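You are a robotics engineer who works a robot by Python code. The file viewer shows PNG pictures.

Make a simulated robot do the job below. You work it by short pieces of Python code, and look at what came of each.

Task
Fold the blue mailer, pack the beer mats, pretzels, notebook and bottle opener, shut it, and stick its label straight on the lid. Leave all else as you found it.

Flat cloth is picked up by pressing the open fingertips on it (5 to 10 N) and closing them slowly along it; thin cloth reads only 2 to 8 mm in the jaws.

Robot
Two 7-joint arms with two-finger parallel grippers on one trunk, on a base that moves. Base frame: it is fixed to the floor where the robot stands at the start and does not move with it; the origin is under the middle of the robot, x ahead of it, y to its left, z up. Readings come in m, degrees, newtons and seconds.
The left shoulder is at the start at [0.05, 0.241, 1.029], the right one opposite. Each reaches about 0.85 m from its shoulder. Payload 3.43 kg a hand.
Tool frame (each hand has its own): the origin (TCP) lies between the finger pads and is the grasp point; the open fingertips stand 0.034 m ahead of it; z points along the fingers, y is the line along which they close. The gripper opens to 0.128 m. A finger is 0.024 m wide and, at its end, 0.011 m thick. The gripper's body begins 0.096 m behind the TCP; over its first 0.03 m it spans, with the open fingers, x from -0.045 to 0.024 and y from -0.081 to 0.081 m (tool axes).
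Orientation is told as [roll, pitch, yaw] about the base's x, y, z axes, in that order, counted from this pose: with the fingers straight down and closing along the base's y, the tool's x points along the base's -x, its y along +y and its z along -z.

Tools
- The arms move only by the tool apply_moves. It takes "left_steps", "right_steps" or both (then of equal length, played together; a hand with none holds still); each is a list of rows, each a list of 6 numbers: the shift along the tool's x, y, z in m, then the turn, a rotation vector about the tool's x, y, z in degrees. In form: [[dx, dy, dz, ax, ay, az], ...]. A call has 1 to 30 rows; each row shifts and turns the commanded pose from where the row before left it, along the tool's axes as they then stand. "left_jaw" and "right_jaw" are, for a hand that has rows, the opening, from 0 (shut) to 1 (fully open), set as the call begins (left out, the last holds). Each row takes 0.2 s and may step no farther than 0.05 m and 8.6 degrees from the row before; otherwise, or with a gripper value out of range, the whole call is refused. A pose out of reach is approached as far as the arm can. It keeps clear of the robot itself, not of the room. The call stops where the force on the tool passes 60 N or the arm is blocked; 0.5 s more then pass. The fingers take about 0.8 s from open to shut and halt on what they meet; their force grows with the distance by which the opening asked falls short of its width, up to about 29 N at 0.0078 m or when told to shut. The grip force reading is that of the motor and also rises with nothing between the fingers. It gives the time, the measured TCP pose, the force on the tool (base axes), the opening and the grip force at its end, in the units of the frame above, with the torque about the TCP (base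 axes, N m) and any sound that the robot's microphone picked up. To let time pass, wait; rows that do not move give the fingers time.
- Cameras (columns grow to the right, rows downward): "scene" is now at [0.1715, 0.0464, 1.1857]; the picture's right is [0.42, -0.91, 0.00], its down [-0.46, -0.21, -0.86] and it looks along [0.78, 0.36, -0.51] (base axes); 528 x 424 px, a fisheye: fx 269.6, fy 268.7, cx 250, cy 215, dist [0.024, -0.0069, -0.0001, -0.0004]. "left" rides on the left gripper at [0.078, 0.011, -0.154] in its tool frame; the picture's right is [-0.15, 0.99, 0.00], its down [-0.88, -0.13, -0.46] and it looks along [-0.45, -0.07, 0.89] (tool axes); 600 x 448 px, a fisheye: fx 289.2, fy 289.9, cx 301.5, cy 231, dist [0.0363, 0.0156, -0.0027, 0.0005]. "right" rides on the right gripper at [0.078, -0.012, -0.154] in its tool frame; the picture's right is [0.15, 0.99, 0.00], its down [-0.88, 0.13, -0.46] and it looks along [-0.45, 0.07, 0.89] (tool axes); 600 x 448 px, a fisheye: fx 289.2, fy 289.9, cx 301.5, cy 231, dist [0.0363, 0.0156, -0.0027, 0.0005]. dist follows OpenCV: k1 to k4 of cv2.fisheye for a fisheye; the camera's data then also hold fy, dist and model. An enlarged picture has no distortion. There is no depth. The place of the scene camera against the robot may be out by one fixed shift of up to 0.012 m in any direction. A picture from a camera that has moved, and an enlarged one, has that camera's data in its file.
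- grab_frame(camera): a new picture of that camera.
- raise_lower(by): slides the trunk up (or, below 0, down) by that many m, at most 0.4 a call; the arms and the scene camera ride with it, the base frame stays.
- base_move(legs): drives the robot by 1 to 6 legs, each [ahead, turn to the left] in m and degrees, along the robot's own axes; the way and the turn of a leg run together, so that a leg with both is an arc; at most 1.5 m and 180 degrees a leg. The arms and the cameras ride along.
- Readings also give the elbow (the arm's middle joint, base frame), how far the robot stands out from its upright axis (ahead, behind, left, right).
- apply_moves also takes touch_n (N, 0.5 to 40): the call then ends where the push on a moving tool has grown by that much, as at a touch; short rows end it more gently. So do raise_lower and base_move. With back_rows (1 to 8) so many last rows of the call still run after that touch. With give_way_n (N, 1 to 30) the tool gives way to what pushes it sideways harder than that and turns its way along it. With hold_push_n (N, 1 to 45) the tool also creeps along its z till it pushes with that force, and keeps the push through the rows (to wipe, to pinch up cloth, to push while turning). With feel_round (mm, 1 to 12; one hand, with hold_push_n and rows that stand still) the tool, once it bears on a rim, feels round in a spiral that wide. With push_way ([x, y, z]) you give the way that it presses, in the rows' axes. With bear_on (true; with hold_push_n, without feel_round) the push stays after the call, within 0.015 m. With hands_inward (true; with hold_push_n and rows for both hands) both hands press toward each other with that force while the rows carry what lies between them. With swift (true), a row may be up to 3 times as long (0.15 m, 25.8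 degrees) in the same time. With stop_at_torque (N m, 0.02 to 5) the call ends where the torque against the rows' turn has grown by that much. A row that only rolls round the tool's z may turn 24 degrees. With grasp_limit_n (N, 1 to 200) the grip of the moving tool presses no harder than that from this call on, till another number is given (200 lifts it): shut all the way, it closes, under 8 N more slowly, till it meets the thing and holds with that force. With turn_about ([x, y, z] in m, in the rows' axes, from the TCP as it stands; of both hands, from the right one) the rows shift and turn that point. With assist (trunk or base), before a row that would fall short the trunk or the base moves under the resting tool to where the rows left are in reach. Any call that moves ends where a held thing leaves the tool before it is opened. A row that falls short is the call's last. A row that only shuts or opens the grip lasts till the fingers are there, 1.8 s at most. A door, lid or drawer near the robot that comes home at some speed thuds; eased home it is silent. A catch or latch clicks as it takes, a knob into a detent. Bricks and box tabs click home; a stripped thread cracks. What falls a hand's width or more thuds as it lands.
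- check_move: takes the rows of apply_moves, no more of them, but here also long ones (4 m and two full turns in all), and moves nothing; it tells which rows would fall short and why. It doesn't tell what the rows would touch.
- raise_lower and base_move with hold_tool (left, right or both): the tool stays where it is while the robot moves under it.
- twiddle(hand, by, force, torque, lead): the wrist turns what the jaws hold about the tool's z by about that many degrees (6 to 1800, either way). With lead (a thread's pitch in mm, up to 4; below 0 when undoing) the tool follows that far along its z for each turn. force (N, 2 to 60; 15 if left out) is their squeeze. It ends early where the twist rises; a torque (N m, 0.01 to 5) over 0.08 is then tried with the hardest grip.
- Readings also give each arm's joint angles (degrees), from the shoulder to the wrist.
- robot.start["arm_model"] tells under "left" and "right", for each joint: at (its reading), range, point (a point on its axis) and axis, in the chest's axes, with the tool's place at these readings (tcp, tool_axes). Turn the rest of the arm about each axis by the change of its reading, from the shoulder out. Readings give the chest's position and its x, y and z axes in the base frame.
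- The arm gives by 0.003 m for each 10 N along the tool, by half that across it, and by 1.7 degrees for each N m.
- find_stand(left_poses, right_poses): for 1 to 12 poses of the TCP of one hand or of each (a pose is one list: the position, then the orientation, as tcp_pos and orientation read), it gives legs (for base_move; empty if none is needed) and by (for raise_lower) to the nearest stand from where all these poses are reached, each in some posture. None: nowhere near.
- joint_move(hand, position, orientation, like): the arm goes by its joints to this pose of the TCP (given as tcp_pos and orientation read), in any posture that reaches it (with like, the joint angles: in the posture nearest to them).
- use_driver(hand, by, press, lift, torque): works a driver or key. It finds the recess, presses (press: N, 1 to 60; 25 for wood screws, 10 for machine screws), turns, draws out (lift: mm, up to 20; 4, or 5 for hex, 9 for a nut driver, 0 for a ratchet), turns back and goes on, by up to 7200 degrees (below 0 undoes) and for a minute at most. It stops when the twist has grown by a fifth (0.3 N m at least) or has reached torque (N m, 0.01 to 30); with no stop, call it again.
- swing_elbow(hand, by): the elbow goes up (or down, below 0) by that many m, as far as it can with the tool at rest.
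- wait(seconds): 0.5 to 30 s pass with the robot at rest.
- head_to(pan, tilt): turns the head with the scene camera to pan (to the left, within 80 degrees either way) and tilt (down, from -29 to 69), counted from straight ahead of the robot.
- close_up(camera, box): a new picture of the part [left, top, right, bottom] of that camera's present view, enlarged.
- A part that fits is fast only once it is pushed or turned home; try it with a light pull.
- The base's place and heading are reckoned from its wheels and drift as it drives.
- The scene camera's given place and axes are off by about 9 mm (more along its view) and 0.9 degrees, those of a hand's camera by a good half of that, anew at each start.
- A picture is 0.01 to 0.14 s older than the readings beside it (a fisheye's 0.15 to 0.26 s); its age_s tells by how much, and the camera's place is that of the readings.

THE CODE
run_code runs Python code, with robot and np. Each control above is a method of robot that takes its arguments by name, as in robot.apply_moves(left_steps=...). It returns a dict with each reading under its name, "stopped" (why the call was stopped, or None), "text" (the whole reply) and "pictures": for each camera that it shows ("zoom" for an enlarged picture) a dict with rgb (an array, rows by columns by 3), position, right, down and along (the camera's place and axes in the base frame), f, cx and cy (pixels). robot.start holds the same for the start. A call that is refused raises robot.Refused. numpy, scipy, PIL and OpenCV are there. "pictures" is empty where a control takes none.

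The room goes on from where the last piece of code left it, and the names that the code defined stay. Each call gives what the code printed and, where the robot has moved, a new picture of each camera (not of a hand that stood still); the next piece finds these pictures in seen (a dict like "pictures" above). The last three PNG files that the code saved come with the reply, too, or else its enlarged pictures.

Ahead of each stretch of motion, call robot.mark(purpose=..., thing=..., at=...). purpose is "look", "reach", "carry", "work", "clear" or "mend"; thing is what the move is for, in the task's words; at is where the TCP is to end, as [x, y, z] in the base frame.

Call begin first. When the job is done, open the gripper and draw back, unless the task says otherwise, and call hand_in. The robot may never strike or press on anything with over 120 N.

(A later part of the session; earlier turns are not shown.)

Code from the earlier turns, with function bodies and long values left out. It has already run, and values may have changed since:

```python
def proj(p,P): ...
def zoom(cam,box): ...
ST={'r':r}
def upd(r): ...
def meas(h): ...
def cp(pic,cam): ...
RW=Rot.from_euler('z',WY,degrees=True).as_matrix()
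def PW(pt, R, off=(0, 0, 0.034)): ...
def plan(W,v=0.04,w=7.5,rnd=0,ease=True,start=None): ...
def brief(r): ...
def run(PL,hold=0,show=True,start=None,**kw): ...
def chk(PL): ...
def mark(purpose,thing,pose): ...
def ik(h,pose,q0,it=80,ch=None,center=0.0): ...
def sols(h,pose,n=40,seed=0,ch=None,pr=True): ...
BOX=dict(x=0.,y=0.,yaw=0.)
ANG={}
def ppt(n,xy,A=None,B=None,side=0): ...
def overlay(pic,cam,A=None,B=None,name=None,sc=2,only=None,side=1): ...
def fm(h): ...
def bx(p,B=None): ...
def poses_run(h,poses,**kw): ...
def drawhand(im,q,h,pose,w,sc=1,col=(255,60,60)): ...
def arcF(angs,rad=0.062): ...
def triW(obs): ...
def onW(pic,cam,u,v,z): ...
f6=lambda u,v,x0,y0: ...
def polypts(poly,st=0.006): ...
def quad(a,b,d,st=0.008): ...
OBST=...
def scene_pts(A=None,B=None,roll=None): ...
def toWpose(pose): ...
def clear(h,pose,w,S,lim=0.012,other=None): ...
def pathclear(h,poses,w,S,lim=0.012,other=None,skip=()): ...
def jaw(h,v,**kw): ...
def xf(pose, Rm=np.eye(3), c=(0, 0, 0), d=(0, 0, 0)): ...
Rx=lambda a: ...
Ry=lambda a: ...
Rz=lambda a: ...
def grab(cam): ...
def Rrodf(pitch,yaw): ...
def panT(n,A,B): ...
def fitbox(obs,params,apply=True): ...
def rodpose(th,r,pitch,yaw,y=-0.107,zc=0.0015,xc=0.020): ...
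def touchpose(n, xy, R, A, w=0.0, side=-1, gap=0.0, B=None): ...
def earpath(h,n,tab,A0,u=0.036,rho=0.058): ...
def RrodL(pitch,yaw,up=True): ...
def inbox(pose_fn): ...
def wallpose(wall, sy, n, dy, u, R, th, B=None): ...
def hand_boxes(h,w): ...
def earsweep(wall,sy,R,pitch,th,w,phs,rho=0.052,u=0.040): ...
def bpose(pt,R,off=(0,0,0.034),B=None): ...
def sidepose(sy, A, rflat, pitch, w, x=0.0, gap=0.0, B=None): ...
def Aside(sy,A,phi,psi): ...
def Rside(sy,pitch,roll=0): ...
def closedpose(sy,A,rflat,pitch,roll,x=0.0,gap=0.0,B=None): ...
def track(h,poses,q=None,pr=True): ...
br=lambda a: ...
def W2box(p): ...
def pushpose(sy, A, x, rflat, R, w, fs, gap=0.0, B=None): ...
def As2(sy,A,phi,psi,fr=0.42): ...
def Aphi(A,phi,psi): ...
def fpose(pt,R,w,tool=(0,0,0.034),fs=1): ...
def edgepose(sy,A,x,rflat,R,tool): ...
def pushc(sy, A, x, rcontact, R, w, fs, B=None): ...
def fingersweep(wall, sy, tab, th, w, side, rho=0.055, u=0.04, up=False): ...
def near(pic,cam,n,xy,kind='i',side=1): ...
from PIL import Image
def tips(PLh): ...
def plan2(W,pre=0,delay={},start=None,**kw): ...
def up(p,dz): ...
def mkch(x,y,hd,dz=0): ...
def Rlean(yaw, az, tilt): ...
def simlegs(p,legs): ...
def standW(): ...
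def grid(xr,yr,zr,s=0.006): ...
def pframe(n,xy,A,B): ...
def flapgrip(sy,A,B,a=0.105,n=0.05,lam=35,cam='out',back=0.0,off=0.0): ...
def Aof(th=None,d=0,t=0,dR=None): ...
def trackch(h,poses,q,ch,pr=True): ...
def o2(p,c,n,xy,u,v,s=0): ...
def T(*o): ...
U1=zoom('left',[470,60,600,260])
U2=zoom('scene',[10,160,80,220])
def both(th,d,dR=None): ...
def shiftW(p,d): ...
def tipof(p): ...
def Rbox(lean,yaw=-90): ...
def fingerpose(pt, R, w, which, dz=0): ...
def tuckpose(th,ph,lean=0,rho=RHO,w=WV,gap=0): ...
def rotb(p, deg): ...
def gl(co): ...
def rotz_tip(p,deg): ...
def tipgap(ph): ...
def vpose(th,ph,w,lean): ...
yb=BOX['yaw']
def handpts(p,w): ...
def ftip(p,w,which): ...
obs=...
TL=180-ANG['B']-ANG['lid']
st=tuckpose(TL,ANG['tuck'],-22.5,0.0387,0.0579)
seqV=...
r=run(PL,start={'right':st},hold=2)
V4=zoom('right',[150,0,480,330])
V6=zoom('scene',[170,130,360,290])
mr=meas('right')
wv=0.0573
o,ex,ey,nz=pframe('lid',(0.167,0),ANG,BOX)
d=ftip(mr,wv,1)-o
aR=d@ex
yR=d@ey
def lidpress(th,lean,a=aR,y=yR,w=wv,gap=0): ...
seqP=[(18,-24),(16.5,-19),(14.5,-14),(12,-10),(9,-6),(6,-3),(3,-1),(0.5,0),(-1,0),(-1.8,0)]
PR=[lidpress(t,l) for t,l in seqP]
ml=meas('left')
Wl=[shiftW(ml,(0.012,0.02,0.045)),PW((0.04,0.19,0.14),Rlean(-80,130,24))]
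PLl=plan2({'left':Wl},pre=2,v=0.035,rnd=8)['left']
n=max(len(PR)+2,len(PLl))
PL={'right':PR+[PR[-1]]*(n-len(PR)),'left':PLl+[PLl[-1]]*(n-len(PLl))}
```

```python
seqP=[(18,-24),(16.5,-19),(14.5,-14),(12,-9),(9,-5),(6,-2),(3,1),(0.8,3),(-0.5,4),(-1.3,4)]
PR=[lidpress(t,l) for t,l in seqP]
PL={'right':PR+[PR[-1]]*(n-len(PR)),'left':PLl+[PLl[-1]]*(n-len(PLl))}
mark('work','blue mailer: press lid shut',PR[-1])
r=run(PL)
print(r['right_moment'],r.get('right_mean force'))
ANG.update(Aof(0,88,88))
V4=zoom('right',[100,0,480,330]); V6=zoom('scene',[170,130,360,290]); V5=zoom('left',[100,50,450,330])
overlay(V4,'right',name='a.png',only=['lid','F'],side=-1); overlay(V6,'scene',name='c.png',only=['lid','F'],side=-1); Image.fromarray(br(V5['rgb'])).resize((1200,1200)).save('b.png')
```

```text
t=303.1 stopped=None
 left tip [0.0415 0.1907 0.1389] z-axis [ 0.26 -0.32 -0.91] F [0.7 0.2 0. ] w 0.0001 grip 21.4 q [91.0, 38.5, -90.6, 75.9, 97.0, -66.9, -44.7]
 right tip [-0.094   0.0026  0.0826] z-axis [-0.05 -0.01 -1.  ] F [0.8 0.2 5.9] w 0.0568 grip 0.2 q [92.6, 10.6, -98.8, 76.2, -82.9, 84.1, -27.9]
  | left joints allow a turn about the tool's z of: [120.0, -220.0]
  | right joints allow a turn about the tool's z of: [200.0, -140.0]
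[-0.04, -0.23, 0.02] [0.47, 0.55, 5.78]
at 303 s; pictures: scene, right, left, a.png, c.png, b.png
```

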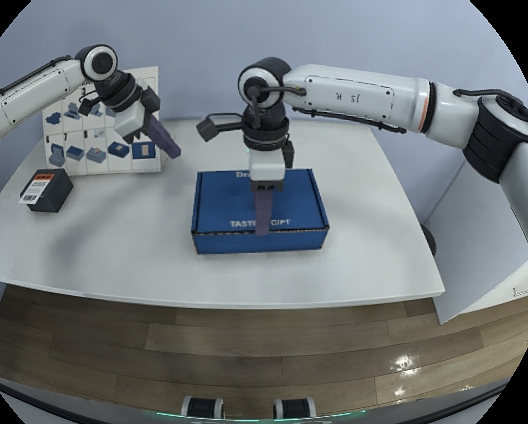

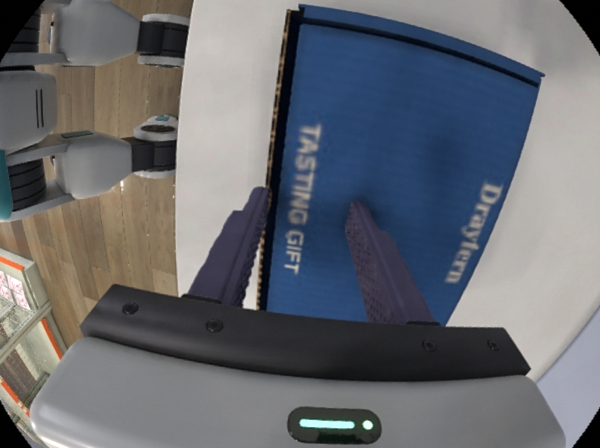

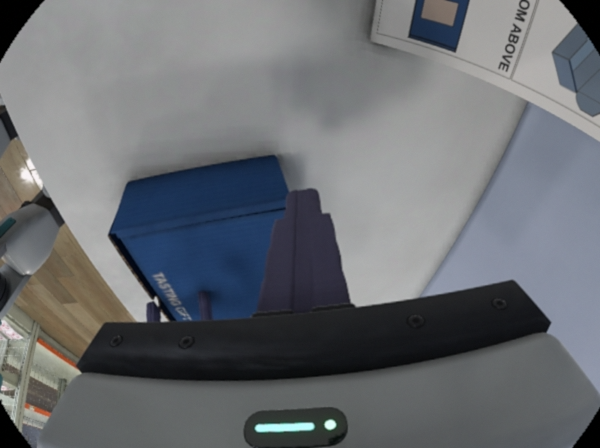

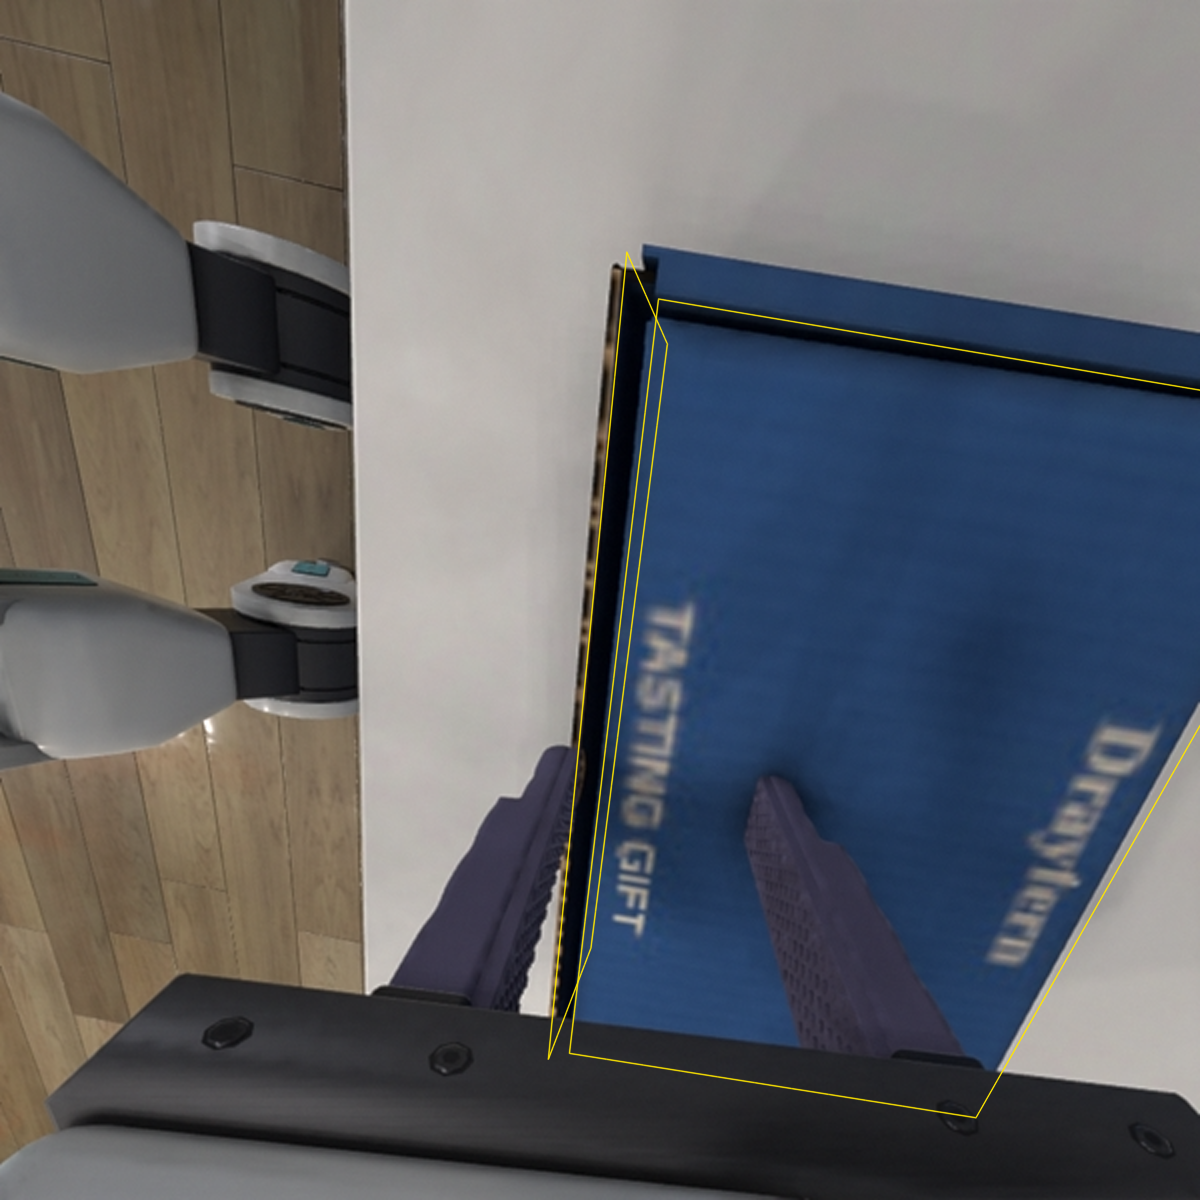

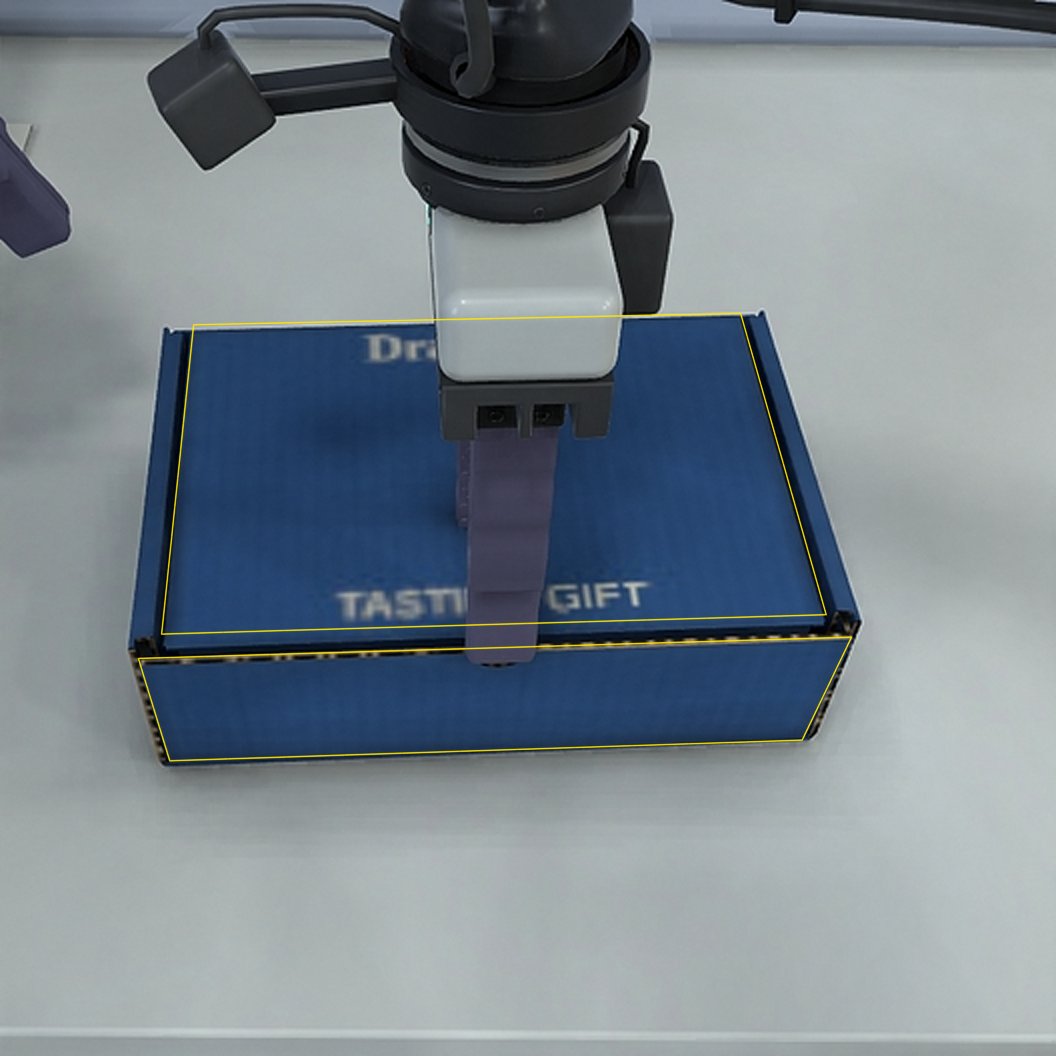

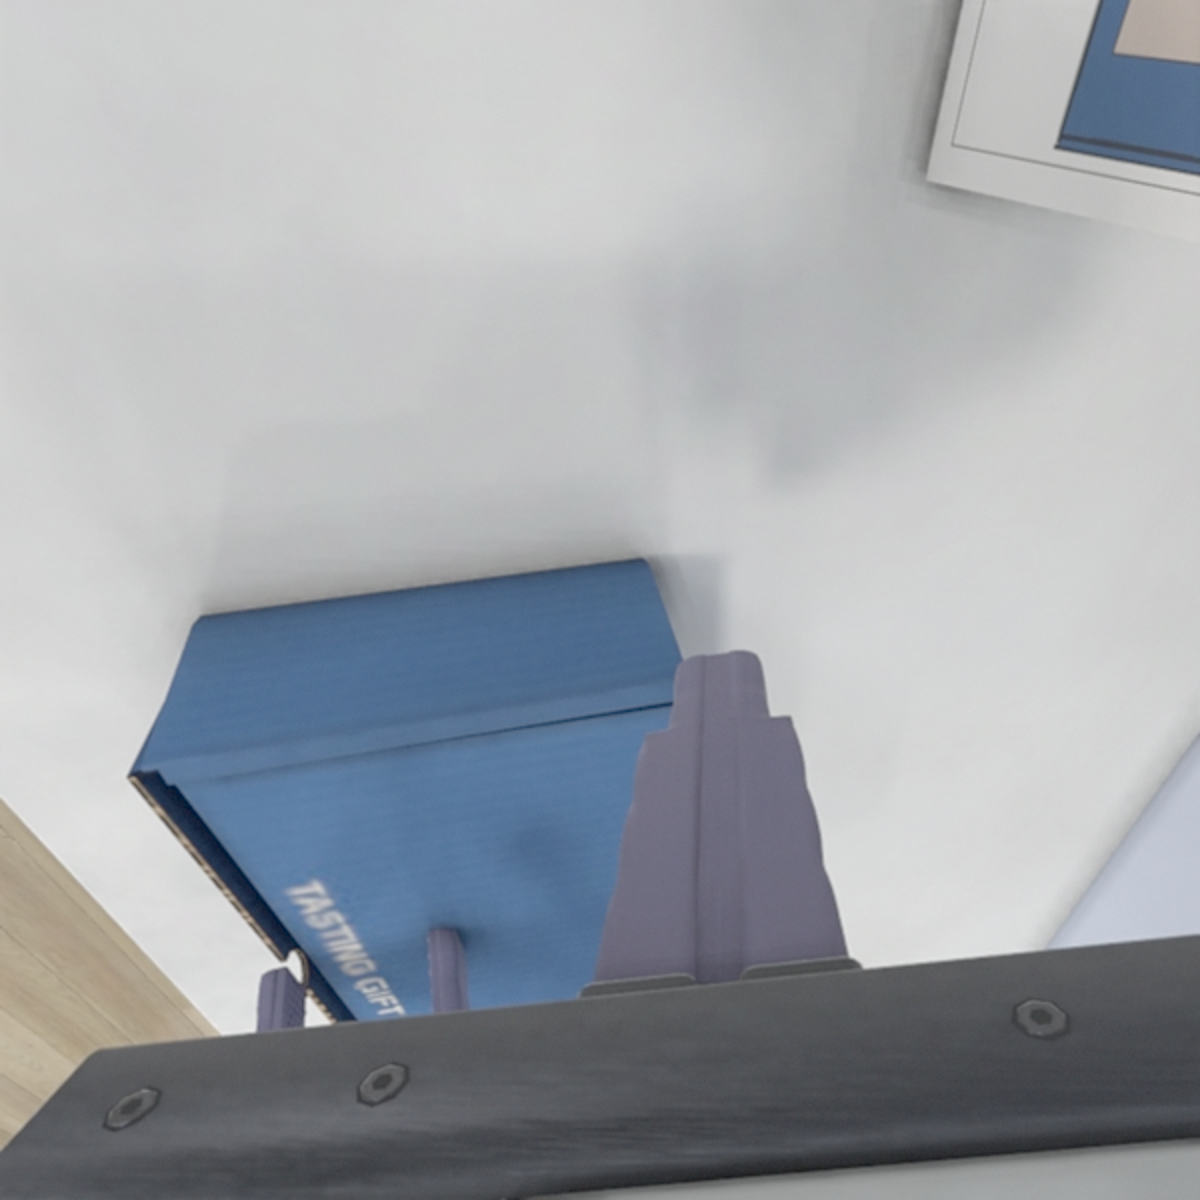

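```python
print('NR',triW([(U2,'scene',466/2,694/2),(U1,'left',933/2,166/2)]))
print('FR',triW([(U2,'scene',722/2,415/2),(U1,'left',538/2,996/2)]))
print('FL',triW([(U2,'scene',474/2,404/2),(U1,'left',1067/2,886/2)]))
print('bar',triW([(U2,'scene',574/2,628/2),(U1,'left',702/2,440/2)]))
LC=np.array([onW(U2,'scene',u/2,v/2,0.071) for u,v in [(192,679),(466,694),(722,415),(474,404)]]); print(LC)
print([onW(U1,'left',u/2,v/2,0.071) for u,v in [(933,166),(538,996),(1067,886)]])
def Rlab(yaw,p): return Rlean(yaw-90,yaw+180,90-p)
print((RW.T@Rlab(0,7)).round(2))
Gl=PW((-0.028,0.628,0.071),Rlab(0,7))
q=trackch('left',[PW((-0.02,0.45,0.13),Rlab(0,40)),PW((-0.09,0.6,0.085),Rlab(0,12)),Gl],ST['r']['left_joint angles'],None)[-1]
for p in (10,20,30):
    print(p); trackch('left',[PW((-0.08,0.45,0.12),Rlab(0,p)),PW((-0.07,0.3,0.12),Rlab(2,p)),PW((-0.065,0.15,0.12),Rlab(4,p)),PW((-0.065,-0.016,0.084+0.095*np.sin(np.radians(p))),Rlab(4,p))],q,None)
```

```text
NR (array([-0.0547,  0.5896,  0.072 ]), np.float64(3.2))
FR (array([0.0602, 0.5874, 0.0729]), np.float64(0.5))
FL (array([0.0647, 0.6684, 0.0706]), np.float64(0.2))
bar (array([-0.0321,  0.5731,  0.075 ]), np.float64(4.5))
[[-0.0512  0.6671  0.071 ]
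 [-0.054   0.5903  0.071 ]
 [ 0.0622  0.59    0.071 ]
 [ 0.0644  0.6679  0.071 ]]
[array([-0.0544,  0.5914,  0.071 ]), array([0.0624, 0.5897, 0.071 ]), array([0.0643, 0.6677, 0.071 ])]
[[ 0.    0.12  0.99]
 [ 1.    0.   -0.  ]
 [-0.    0.99 -0.12]]
   [  87   86 -101  112   49  -36  -42] 0.0
   [ 156  140 -147   91  -69   28   22] 0.0
   [ 170  145 -147   79  -70   34   12] 0.0301
10
   [ 148  147 -147  120 -111   26   65] 0.0427
   [ 141  147 -147  140 -130   34   89] 0.1343
   [ 134  147 -147  144 -118   29   80] 0.2421
   [ 134  147 -147  144 -101   32   66] 0.3769
20
   [ 154  147 -147  123 -125   41   79] 0.0283
   [ 146  147 -147  142 -132   47   94] 0.1234
   [ 140  147 -147  144 -120   41   86] 0.2353
   [ 141  147 -147  144 -105   43   76] 0.3685
30
   [ 163  147 -147  124 -129   59   83] 0.0237
   [ 154  147 -147  142 -131   61   96] 0.12
   [ 158  147 -147  144 -120   68   94] 0.2329
   [ 160  147 -147  144 -109   69   90] 0.3644
at 303 s; pictures: none, as the robot has not moved
```

```python
def RlabS(yaw,p,side): return Rlean(yaw-90*side,yaw+180,90-p)
def ikc(h,P,q,ch=None):
    return ik(h,P,np.array(q,float),ch=ch,center=0.02)
for side in (1,-1):
    print('side',side,'pick'); sols('left',PW((-0.033,0.629,0.071),RlabS(-1.5,7,side)),n=30)
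    print('place'); sols('left',PW((-0.065,-0.016,0.11),RlabS(4,15,side)),n=30)
```

```text
side 1 pick
left [ -3.  37.  30.  69. -64.  38.   4.] margin 60 elbow [-0.53  0.45  0.14]
left [  37.   80.  -84.   69. -107.  -43.  109.] margin 57 elbow [-0.49  0.56  0.32]
left [  8.  25.  47.  69. -91.  54.   9.] margin 48 elbow [-0.48  0.4   0.11]
left [ 68.  20. 124.  69.   0. -96. 148.] margin 19 elbow [-0.28  0.38  0.26]
left [ -9.  48.  16.  69. 145. -29. 170.] margin 2 elbow [-0.55  0.49  0.17]
left [   9.   24.   48.   69.   89.  -55. -171.] margin 1 elbow [-0.48  0.4   0.11]
left [ 83.  34. 147.  69. 150.  91. -52.] margin 0 elbow [-0.29  0.44  0.33]
place
left [ 13.  -4. -61. 104. -56. -76. -29.] margin 19 elbow [-0.45  0.22  0.08]
left [  50.    5.  -94.  104.  -26. -103.    0.] margin 12 elbow [-0.3   0.27  0.18]
left [  1. -12. -50. 104. 115.  63. 143.] margin 11 elbow [-0.52  0.17  0.08]
left [  99.  -19. -136.  104. -148.   99. -123.] margin 4 elbow [-0.25  0.14  0.41]
left [  58.    4. -101.  104.  162.  105. -172.] margin 0 elbow [-0.27  0.26  0.21]
side -1 pick
left [  36.   80.  -84.   69. -107.  -43.  -71.] margin 57 elbow [-0.49  0.56  0.32]
left [ -3.  74. -30.  69.  51.  33. 117.] margin 55 elbow [-0.53  0.55  0.28]
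left [  6.  27.  44.  69.  93. -51.   9.] margin 50 elbow [-0.49  0.41  0.11]
left [ 36.  12.  84.  69.  49. -82.  -3.] margin 33 elbow [-0.36  0.34  0.14]
left [   6.   27.   44.   69.  -86.   51. -171.] margin 1 elbow [-0.5   0.41  0.11]
left [ 84.  34. 147.  69. 149.  91. 128.] margin 0 elbow [-0.29  0.44  0.33]
place
left [  7.  -7. -56. 104. 120.  70. -33.] margin 16 elbow [-0.48  0.2   0.08]
left [  3. -10. -53. 104. -63. -66. 145.] margin 13 elbow [-0.5   0.19  0.08]
left [  86.   -8. -125.  104.   16. -106. -139.] margin 9 elbow [-0.23  0.2   0.34]
left [  97.  -17. -134.  104. -150.  100.   54.] margin 6 elbow [-0.24  0.15  0.4 ]
at 303 s; pictures: none, as the robot has not moved
```

```python
LY=-1.3
ln=(np.array([-0.0512,0.6671])+np.array([-0.054,0.5908]))/2   # near edge midpoint
ld=np.array([np.cos(np.radians(LY)),np.sin(np.radians(LY))])
def labpose(s,z=0.071,p=7,dy=0): 
    q=ln+ld*s; return PW((q[0],q[1]+dy,z),RlabS(LY,p,1))
preLab=labpose(-0.022,0.0765)
Wl=[PW((0.01,0.33,0.145),Rlean(-62,208,40)),PW((-0.04,0.47,0.125),RlabS(22,22,1)),PW((-0.085,0.60,0.09),RlabS(3,9,1)),preLab]
mr=meas('right')
Wr=[up(mr,0.035),PW(bx((0.0,-0.17,0.16)),Rlean(yb-90,yb-90,22))]
PL=plan2({'left':Wl,'right':Wr},v=0.04,w=8,rnd=12)
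chk(PL); track('left',PL['left'][::2]+PL['left'][-1:]); print(tips(PL['left']))
OBST['disp']=grid((-0.022,0.092),(0.568,0.69),(0.0,0.07),0.01)
OBST['label']=grid((-0.053,0.062),(0.59,0.668),(0.071,0.071),0.005)
Sx=scene_pts(); pathclear('left',PL['left'],0.03,Sx,lim=0.03)
```

```text
15 rows: every row is in reach
[ 92.  41. -92.  80.  93. -66. -40.] 0.0 [-0.29  0.44  0.39]
[ 97.  46. -99.  95.  76. -67. -20.] 0.0 [-0.31  0.47  0.4 ]
[  99.   49. -105.  105.   59.  -73.   -3.] 0.0 [-0.32  0.48  0.41]
[  98.   60. -111.  117.   36.  -74.    6.] 0.0 [-0.37  0.51  0.39]
[  91.   75. -118.  123.    5.  -65.   14.] 0.0002 [-0.44  0.55  0.37]
[  85.   89. -123.  117.  -28.  -46.   30.] 0.0 [-0.52  0.56  0.37]
[  82.   93. -130.   99.  -78.  -38.   76.] 0.0 [-0.55  0.56  0.37]
[  77.   84. -135.   76.  -97.  -51.  104.] 0.0 [-0.5   0.56  0.35]
[  77.   84. -135.   76.  -97.  -51.  104.] 0.0 [-0.5   0.56  0.35]
[[0.039, 0.204, 0.139], [0.034, 0.23, 0.139], [0.028, 0.256, 0.14], [0.022, 0.282, 0.141], [0.015, 0.309, 0.142], [0.007, 0.338, 0.142], [-0.005, 0.374, 0.138], [-0.018, 0.41, 0.133], [-0.031, 0.446, 0.128], [-0.043, 0.481, 0.122], [-0.055, 0.514, 0.113], [-0.066, 0.548, 0.104], [-0.077, 0.581, 0.095], [-0.08, 0.614, 0.084], [-0.075, 0.629, 0.077]]
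left clearance: {'label': (0.025, 'tip-', 14), 'table': (0.011, 'body', 14)}
at 303 s; pictures: scene
```

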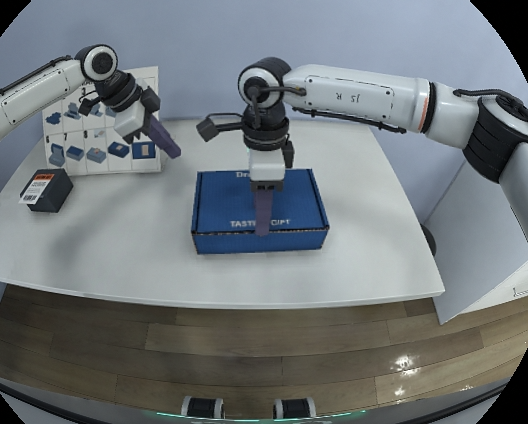

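```python
preLab=labpose(-0.022,0.079)
Wl[-1]=preLab; Wl[-2]=PW((-0.085,0.60,0.095),RlabS(3,9,1))
PL=plan2({'left':Wl,'right':Wr},v=0.036,w=8,rnd=12)
mark('reach','label',preLab)
r=run(PL,left_jaw=0.25)
X1=zoom('scene',[170,150,360,280]); X2=zoom('left',[170,60,450,330]); X3=zoom('scene',[0,160,100,260])
Image.fromarray(br(X1['rgb'])).resize((1056,1056)).save('a.png'); Image.fromarray(br(X2['rgb'])).resize((1200,1200)).save('b.png'); Image.fromarray(br(X3['rgb'])).resize((1056,1056)).save('c.png')
```

```text
t=306.8 stopped=None
 left tip [-0.0753  0.6311  0.0786] z-axis [ 0.99 -0.03 -0.12] F [-0.7 -0.4 -0.7] w 0.0320 grip 0.0 q [72.7, 85.5, -129.4, 76.5, -98.6, -50.6, 104.5]
 right tip [-0.0125 -0.1637  0.1578] z-axis [-0.04  0.37 -0.93] F [-1.  -0.3 -0.4] w 0.0568 grip 0.2 q [92.2, 39.0, -87.7, 69.2, -69.8, 84.5, -62.9]
  | left joints allow a turn about the tool's z of: [270.0, -60.0]
  | right joints allow a turn about the tool's z of: [240.0, -110.0]
at 307 s; pictures: scene, right, left, a.png, b.png, c.png
```

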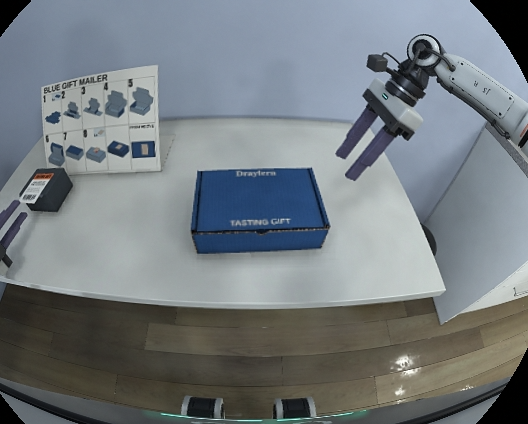

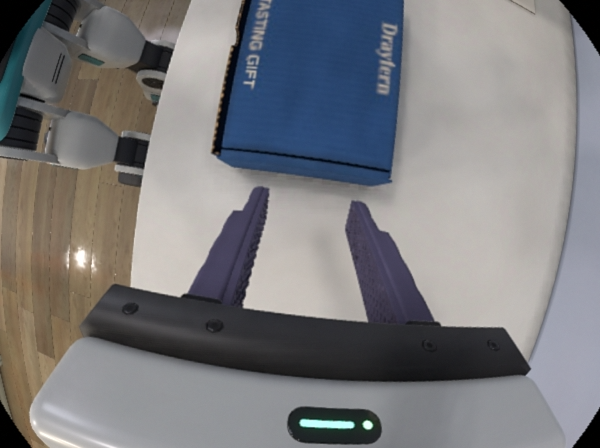

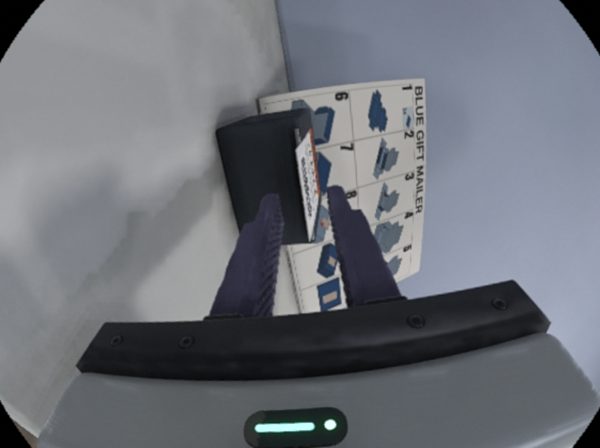

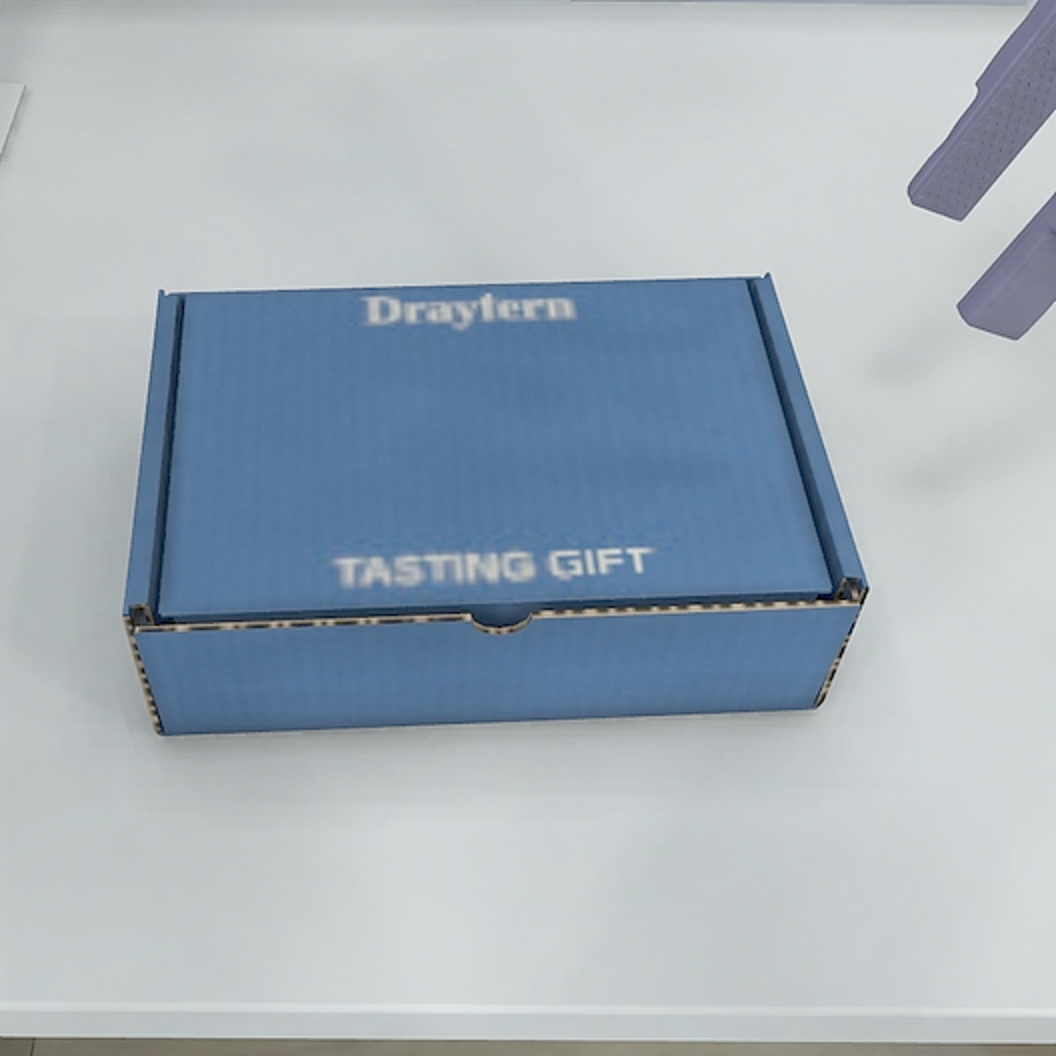

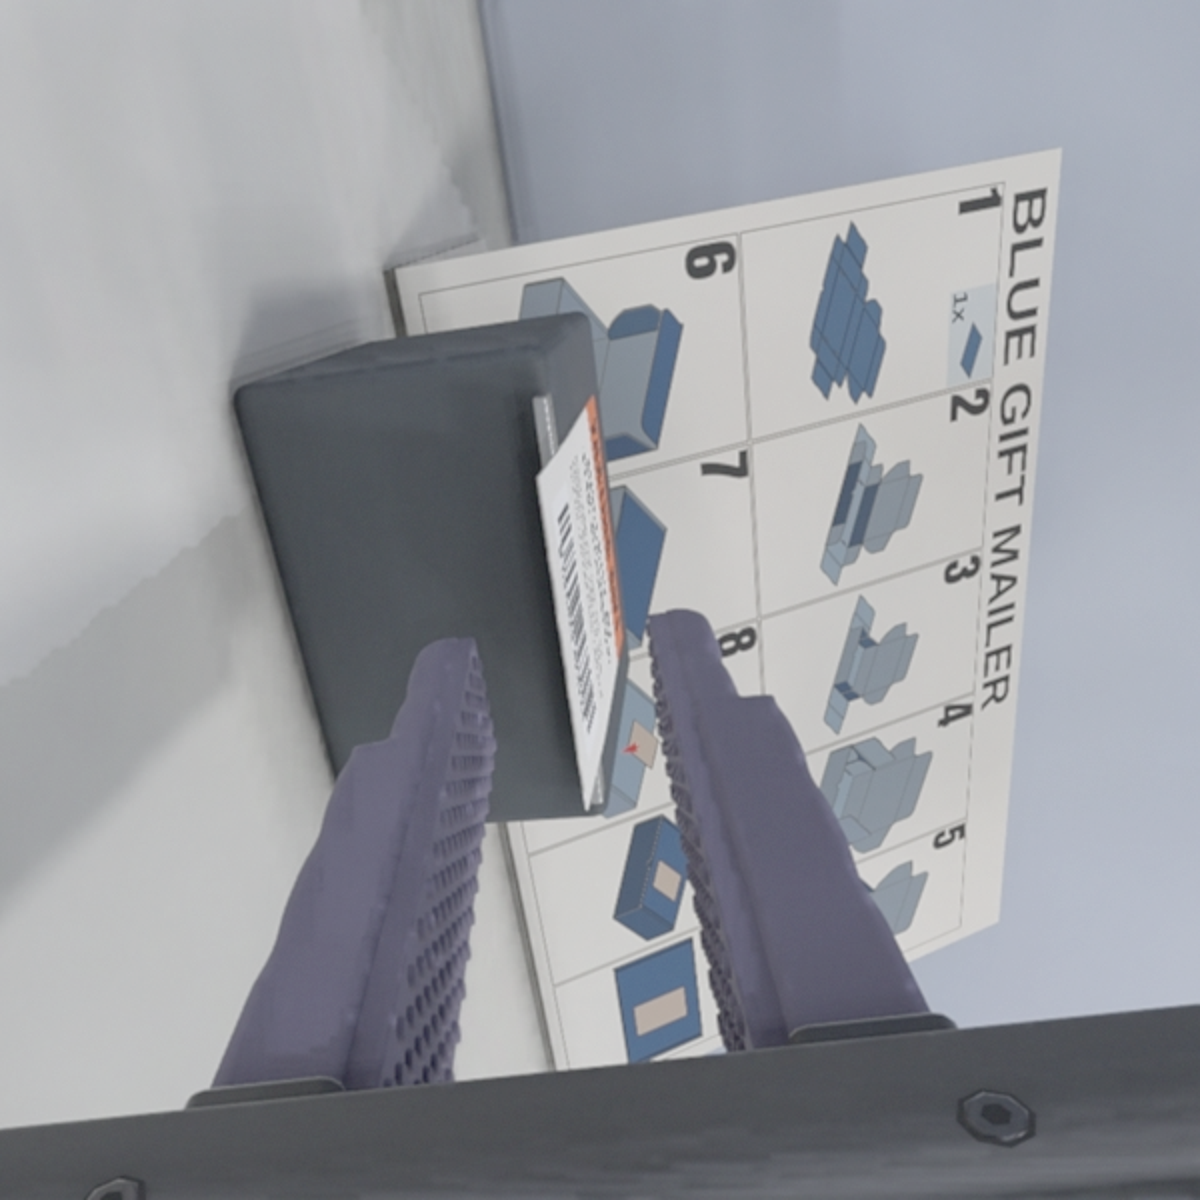

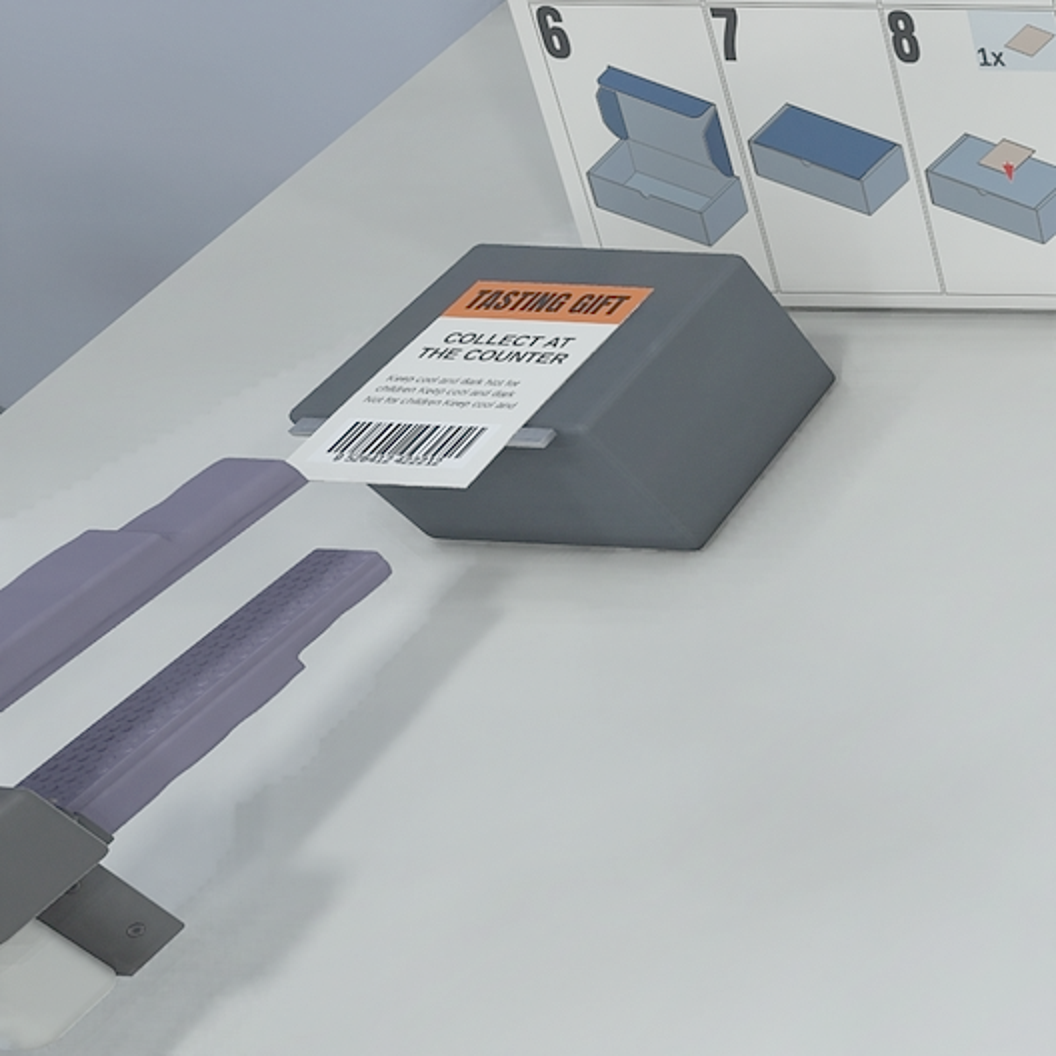

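```python
for nm,a,b in [('NR',(587,812),(468,488)),('FL',(595,394),(476,281)),('FR',(624,640),(656,288))]:
    print(nm,triW([(X2,'left',a[0]/2,a[1]/2),(X3,'scene',b[0]/2,b[1]/2)]))
print('NL',triW([(X2,'left',536/2,478/2),(U2,'scene',192/2,679/2)]))
print('bar L',triW([(X2,'left',535/2,398/2),(X3,'scene',290/2,436/2)]))
ml=meas('left'); w=0.032
print('tips',[ (proj(cp(X2,'left'),ml[0]+ml[1]@np.array([0.012,s*w/2,0.034]))*2).round() for s in (-1,1)])
for x in (-0.024,0.024):
    for y in (-0.07,-0.075,-0.081): print(x,y,(proj(cp(X3,'scene'),ml[0]+ml[1]@np.array([x,y,-0.096]))*2).round(),end='; ')
print((RW.T@ml[1]).round(3))
```

```text
NR (array([-0.0557,  0.5875,  0.0721]), np.float64(1.5))
FL (array([0.0602, 0.6616, 0.0737]), np.float64(1.0))
FR (array([0.0584, 0.584 , 0.0736]), np.float64(1.1))
NL (array([-0.0527,  0.6644,  0.0718]), np.float64(1.8))
bar L (array([-0.0294,  0.676 ,  0.0701]), np.float64(1.5))
tips [array([486., 624.]), array([653., 601.])]
-0.024 -0.07 [191. 938.]; -0.024 -0.075 [203. 947.]; -0.024 -0.081 [217. 957.]; 0.024 -0.07 [ 50. 930.]; 0.024 -0.075 [ 63. 939.]; 0.024 -0.081 [ 78. 949.]; [[ 0.027  0.12   0.992]
 [ 1.    -0.007 -0.026]
 [ 0.003  0.993 -0.12 ]]
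at 307 s; pictures: none, as the robot has not moved
```

```python
ln=np.array([-0.054,0.627])
Gl=labpose(0.0175,0.0715,5)
mark('reach','label',Gl)
r=run(plan({'left':[Gl]},v=0.008),left_jaw=0.14,touch_n=4)
X2=zoom('left',[230,110,400,290]); X3=zoom('scene',[0,160,80,240])
Image.fromarray(br(X2['rgb'])).resize((1200,1200)).save('b.png'); Image.fromarray(br(X3['rgb'])).resize((1056,1056)).save('c.png')
```

```text
t=308.8 stopped=None
 left tip [-0.0378  0.6244  0.0721] z-axis [ 1.   -0.02 -0.09] F [ 0.2 -0.5 -1.2] w 0.0179 grip 0.0 q [70.1, 78.2, -128.0, 70.7, -93.4, -52.1, 104.4]
 right tip [-0.0125 -0.1636  0.1577] z-axis [-0.04  0.37 -0.93] F [ 0.1 -0.3  0. ] w 0.0568 grip 0.1 q [92.2, 39.0, -87.7, 69.2, -69.8, 84.5, -62.9]
  | left joints allow a turn about the tool's z of: [270.0, -70.0]
at 309 s; pictures: scene, left, b.png, c.png
```

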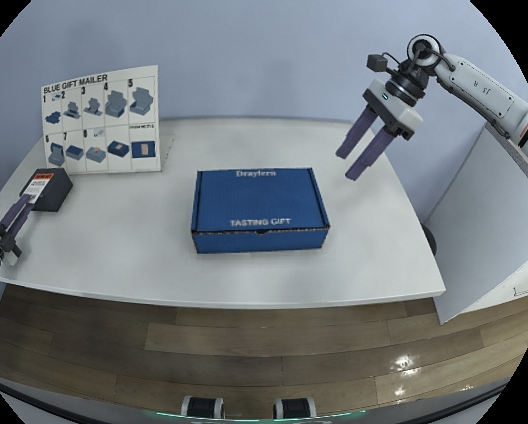

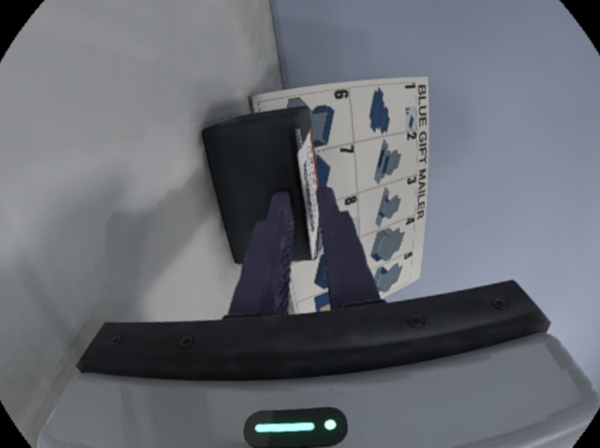

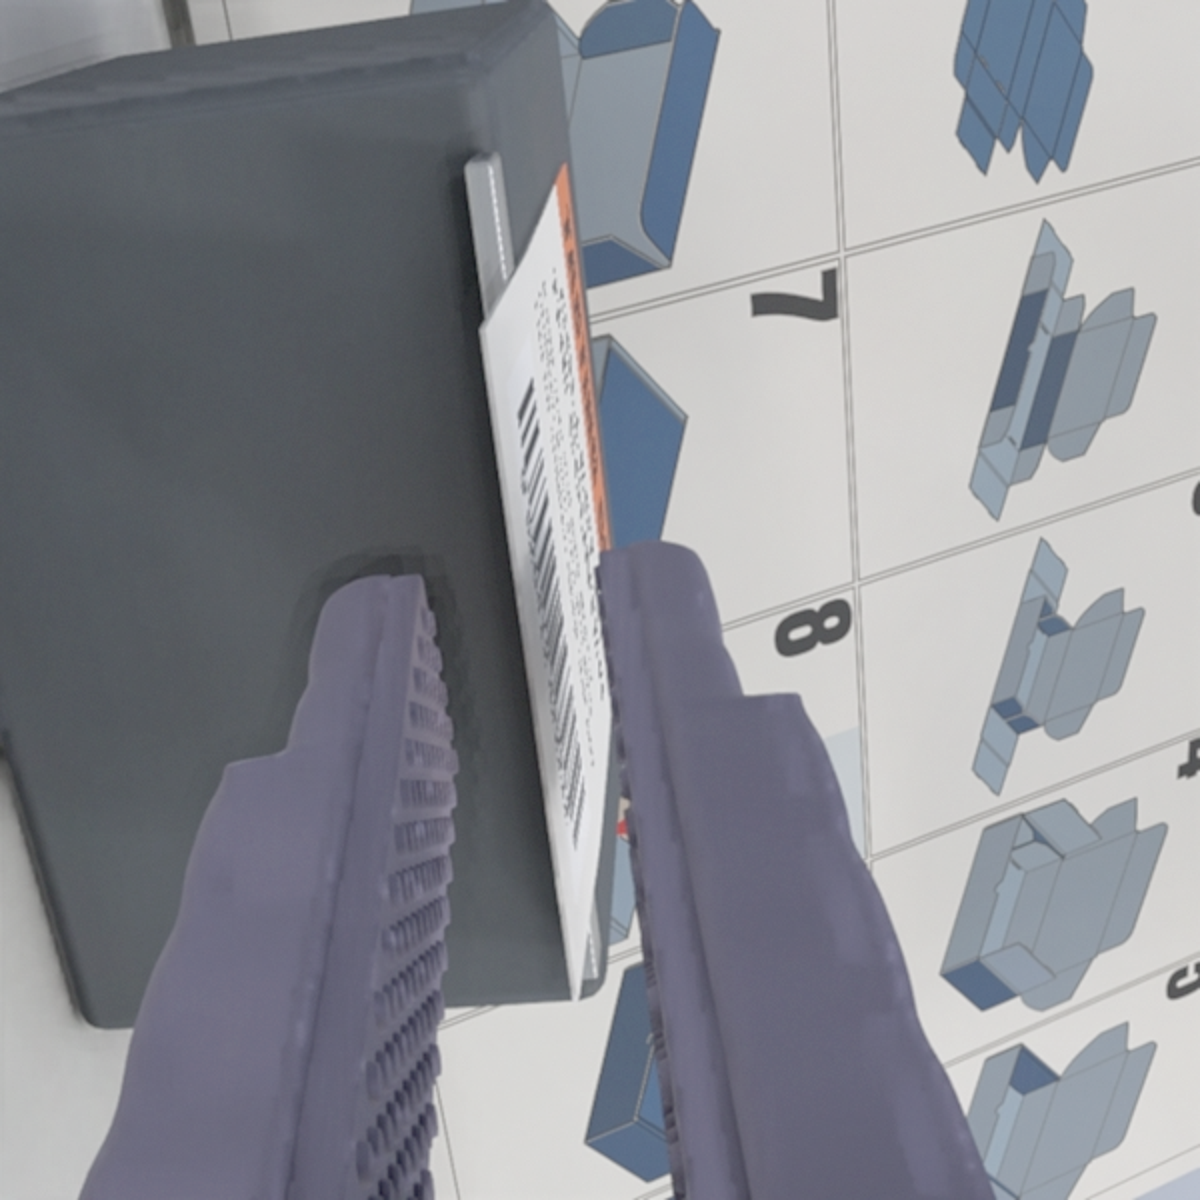

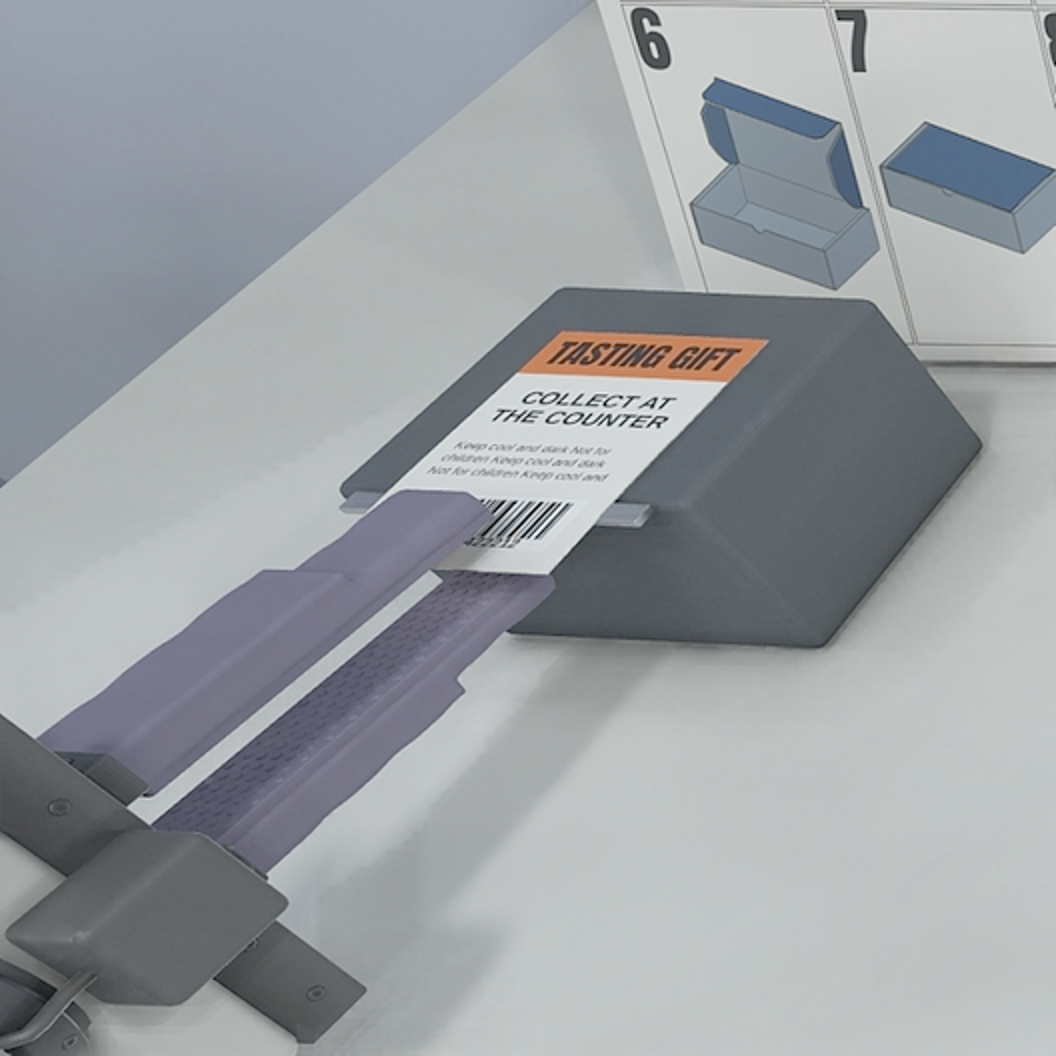

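```python
mark('reach','label',Gl)
r=robot.apply_moves(left_steps=[[0]*6]*3,left_jaw=0); upd(r); brief(r); print(r['left_moment'],r.get('left_mean force'))
X2=zoom('left',[230,110,400,290]); X3=zoom('scene',[0,160,80,240])
Image.fromarray(br(X2['rgb'])).resize((1200,1200)).save('b.png'); Image.fromarray(br(X3['rgb'])).resize((1056,1056)).save('c.png')
```

```text
t=309.9 stopped=None
 left tip [-0.0378  0.6251  0.0768] z-axis [ 1.   -0.02 -0.07] F [-0.2 -0.2  6.6] w 0.0000 grip 29.1 q [69.7, 77.9, -127.9, 70.2, -92.9, -53.3, 104.2]
 right tip [-0.0135 -0.1635  0.158 ] z-axis [-0.04  0.37 -0.93] F [-0.4 -0.1 -0.7] w 0.0568 grip 0.1 q [92.2, 39.0, -87.7, 69.2, -69.8, 84.5, -62.9]
  | left joints allow a turn about the tool's z of: [270.0, -70.0]
[-0.08, -0.33, -0.19] [-0.25, 0.11, 4.54]
at 310 s; pictures: scene, left, b.png, c.png
```

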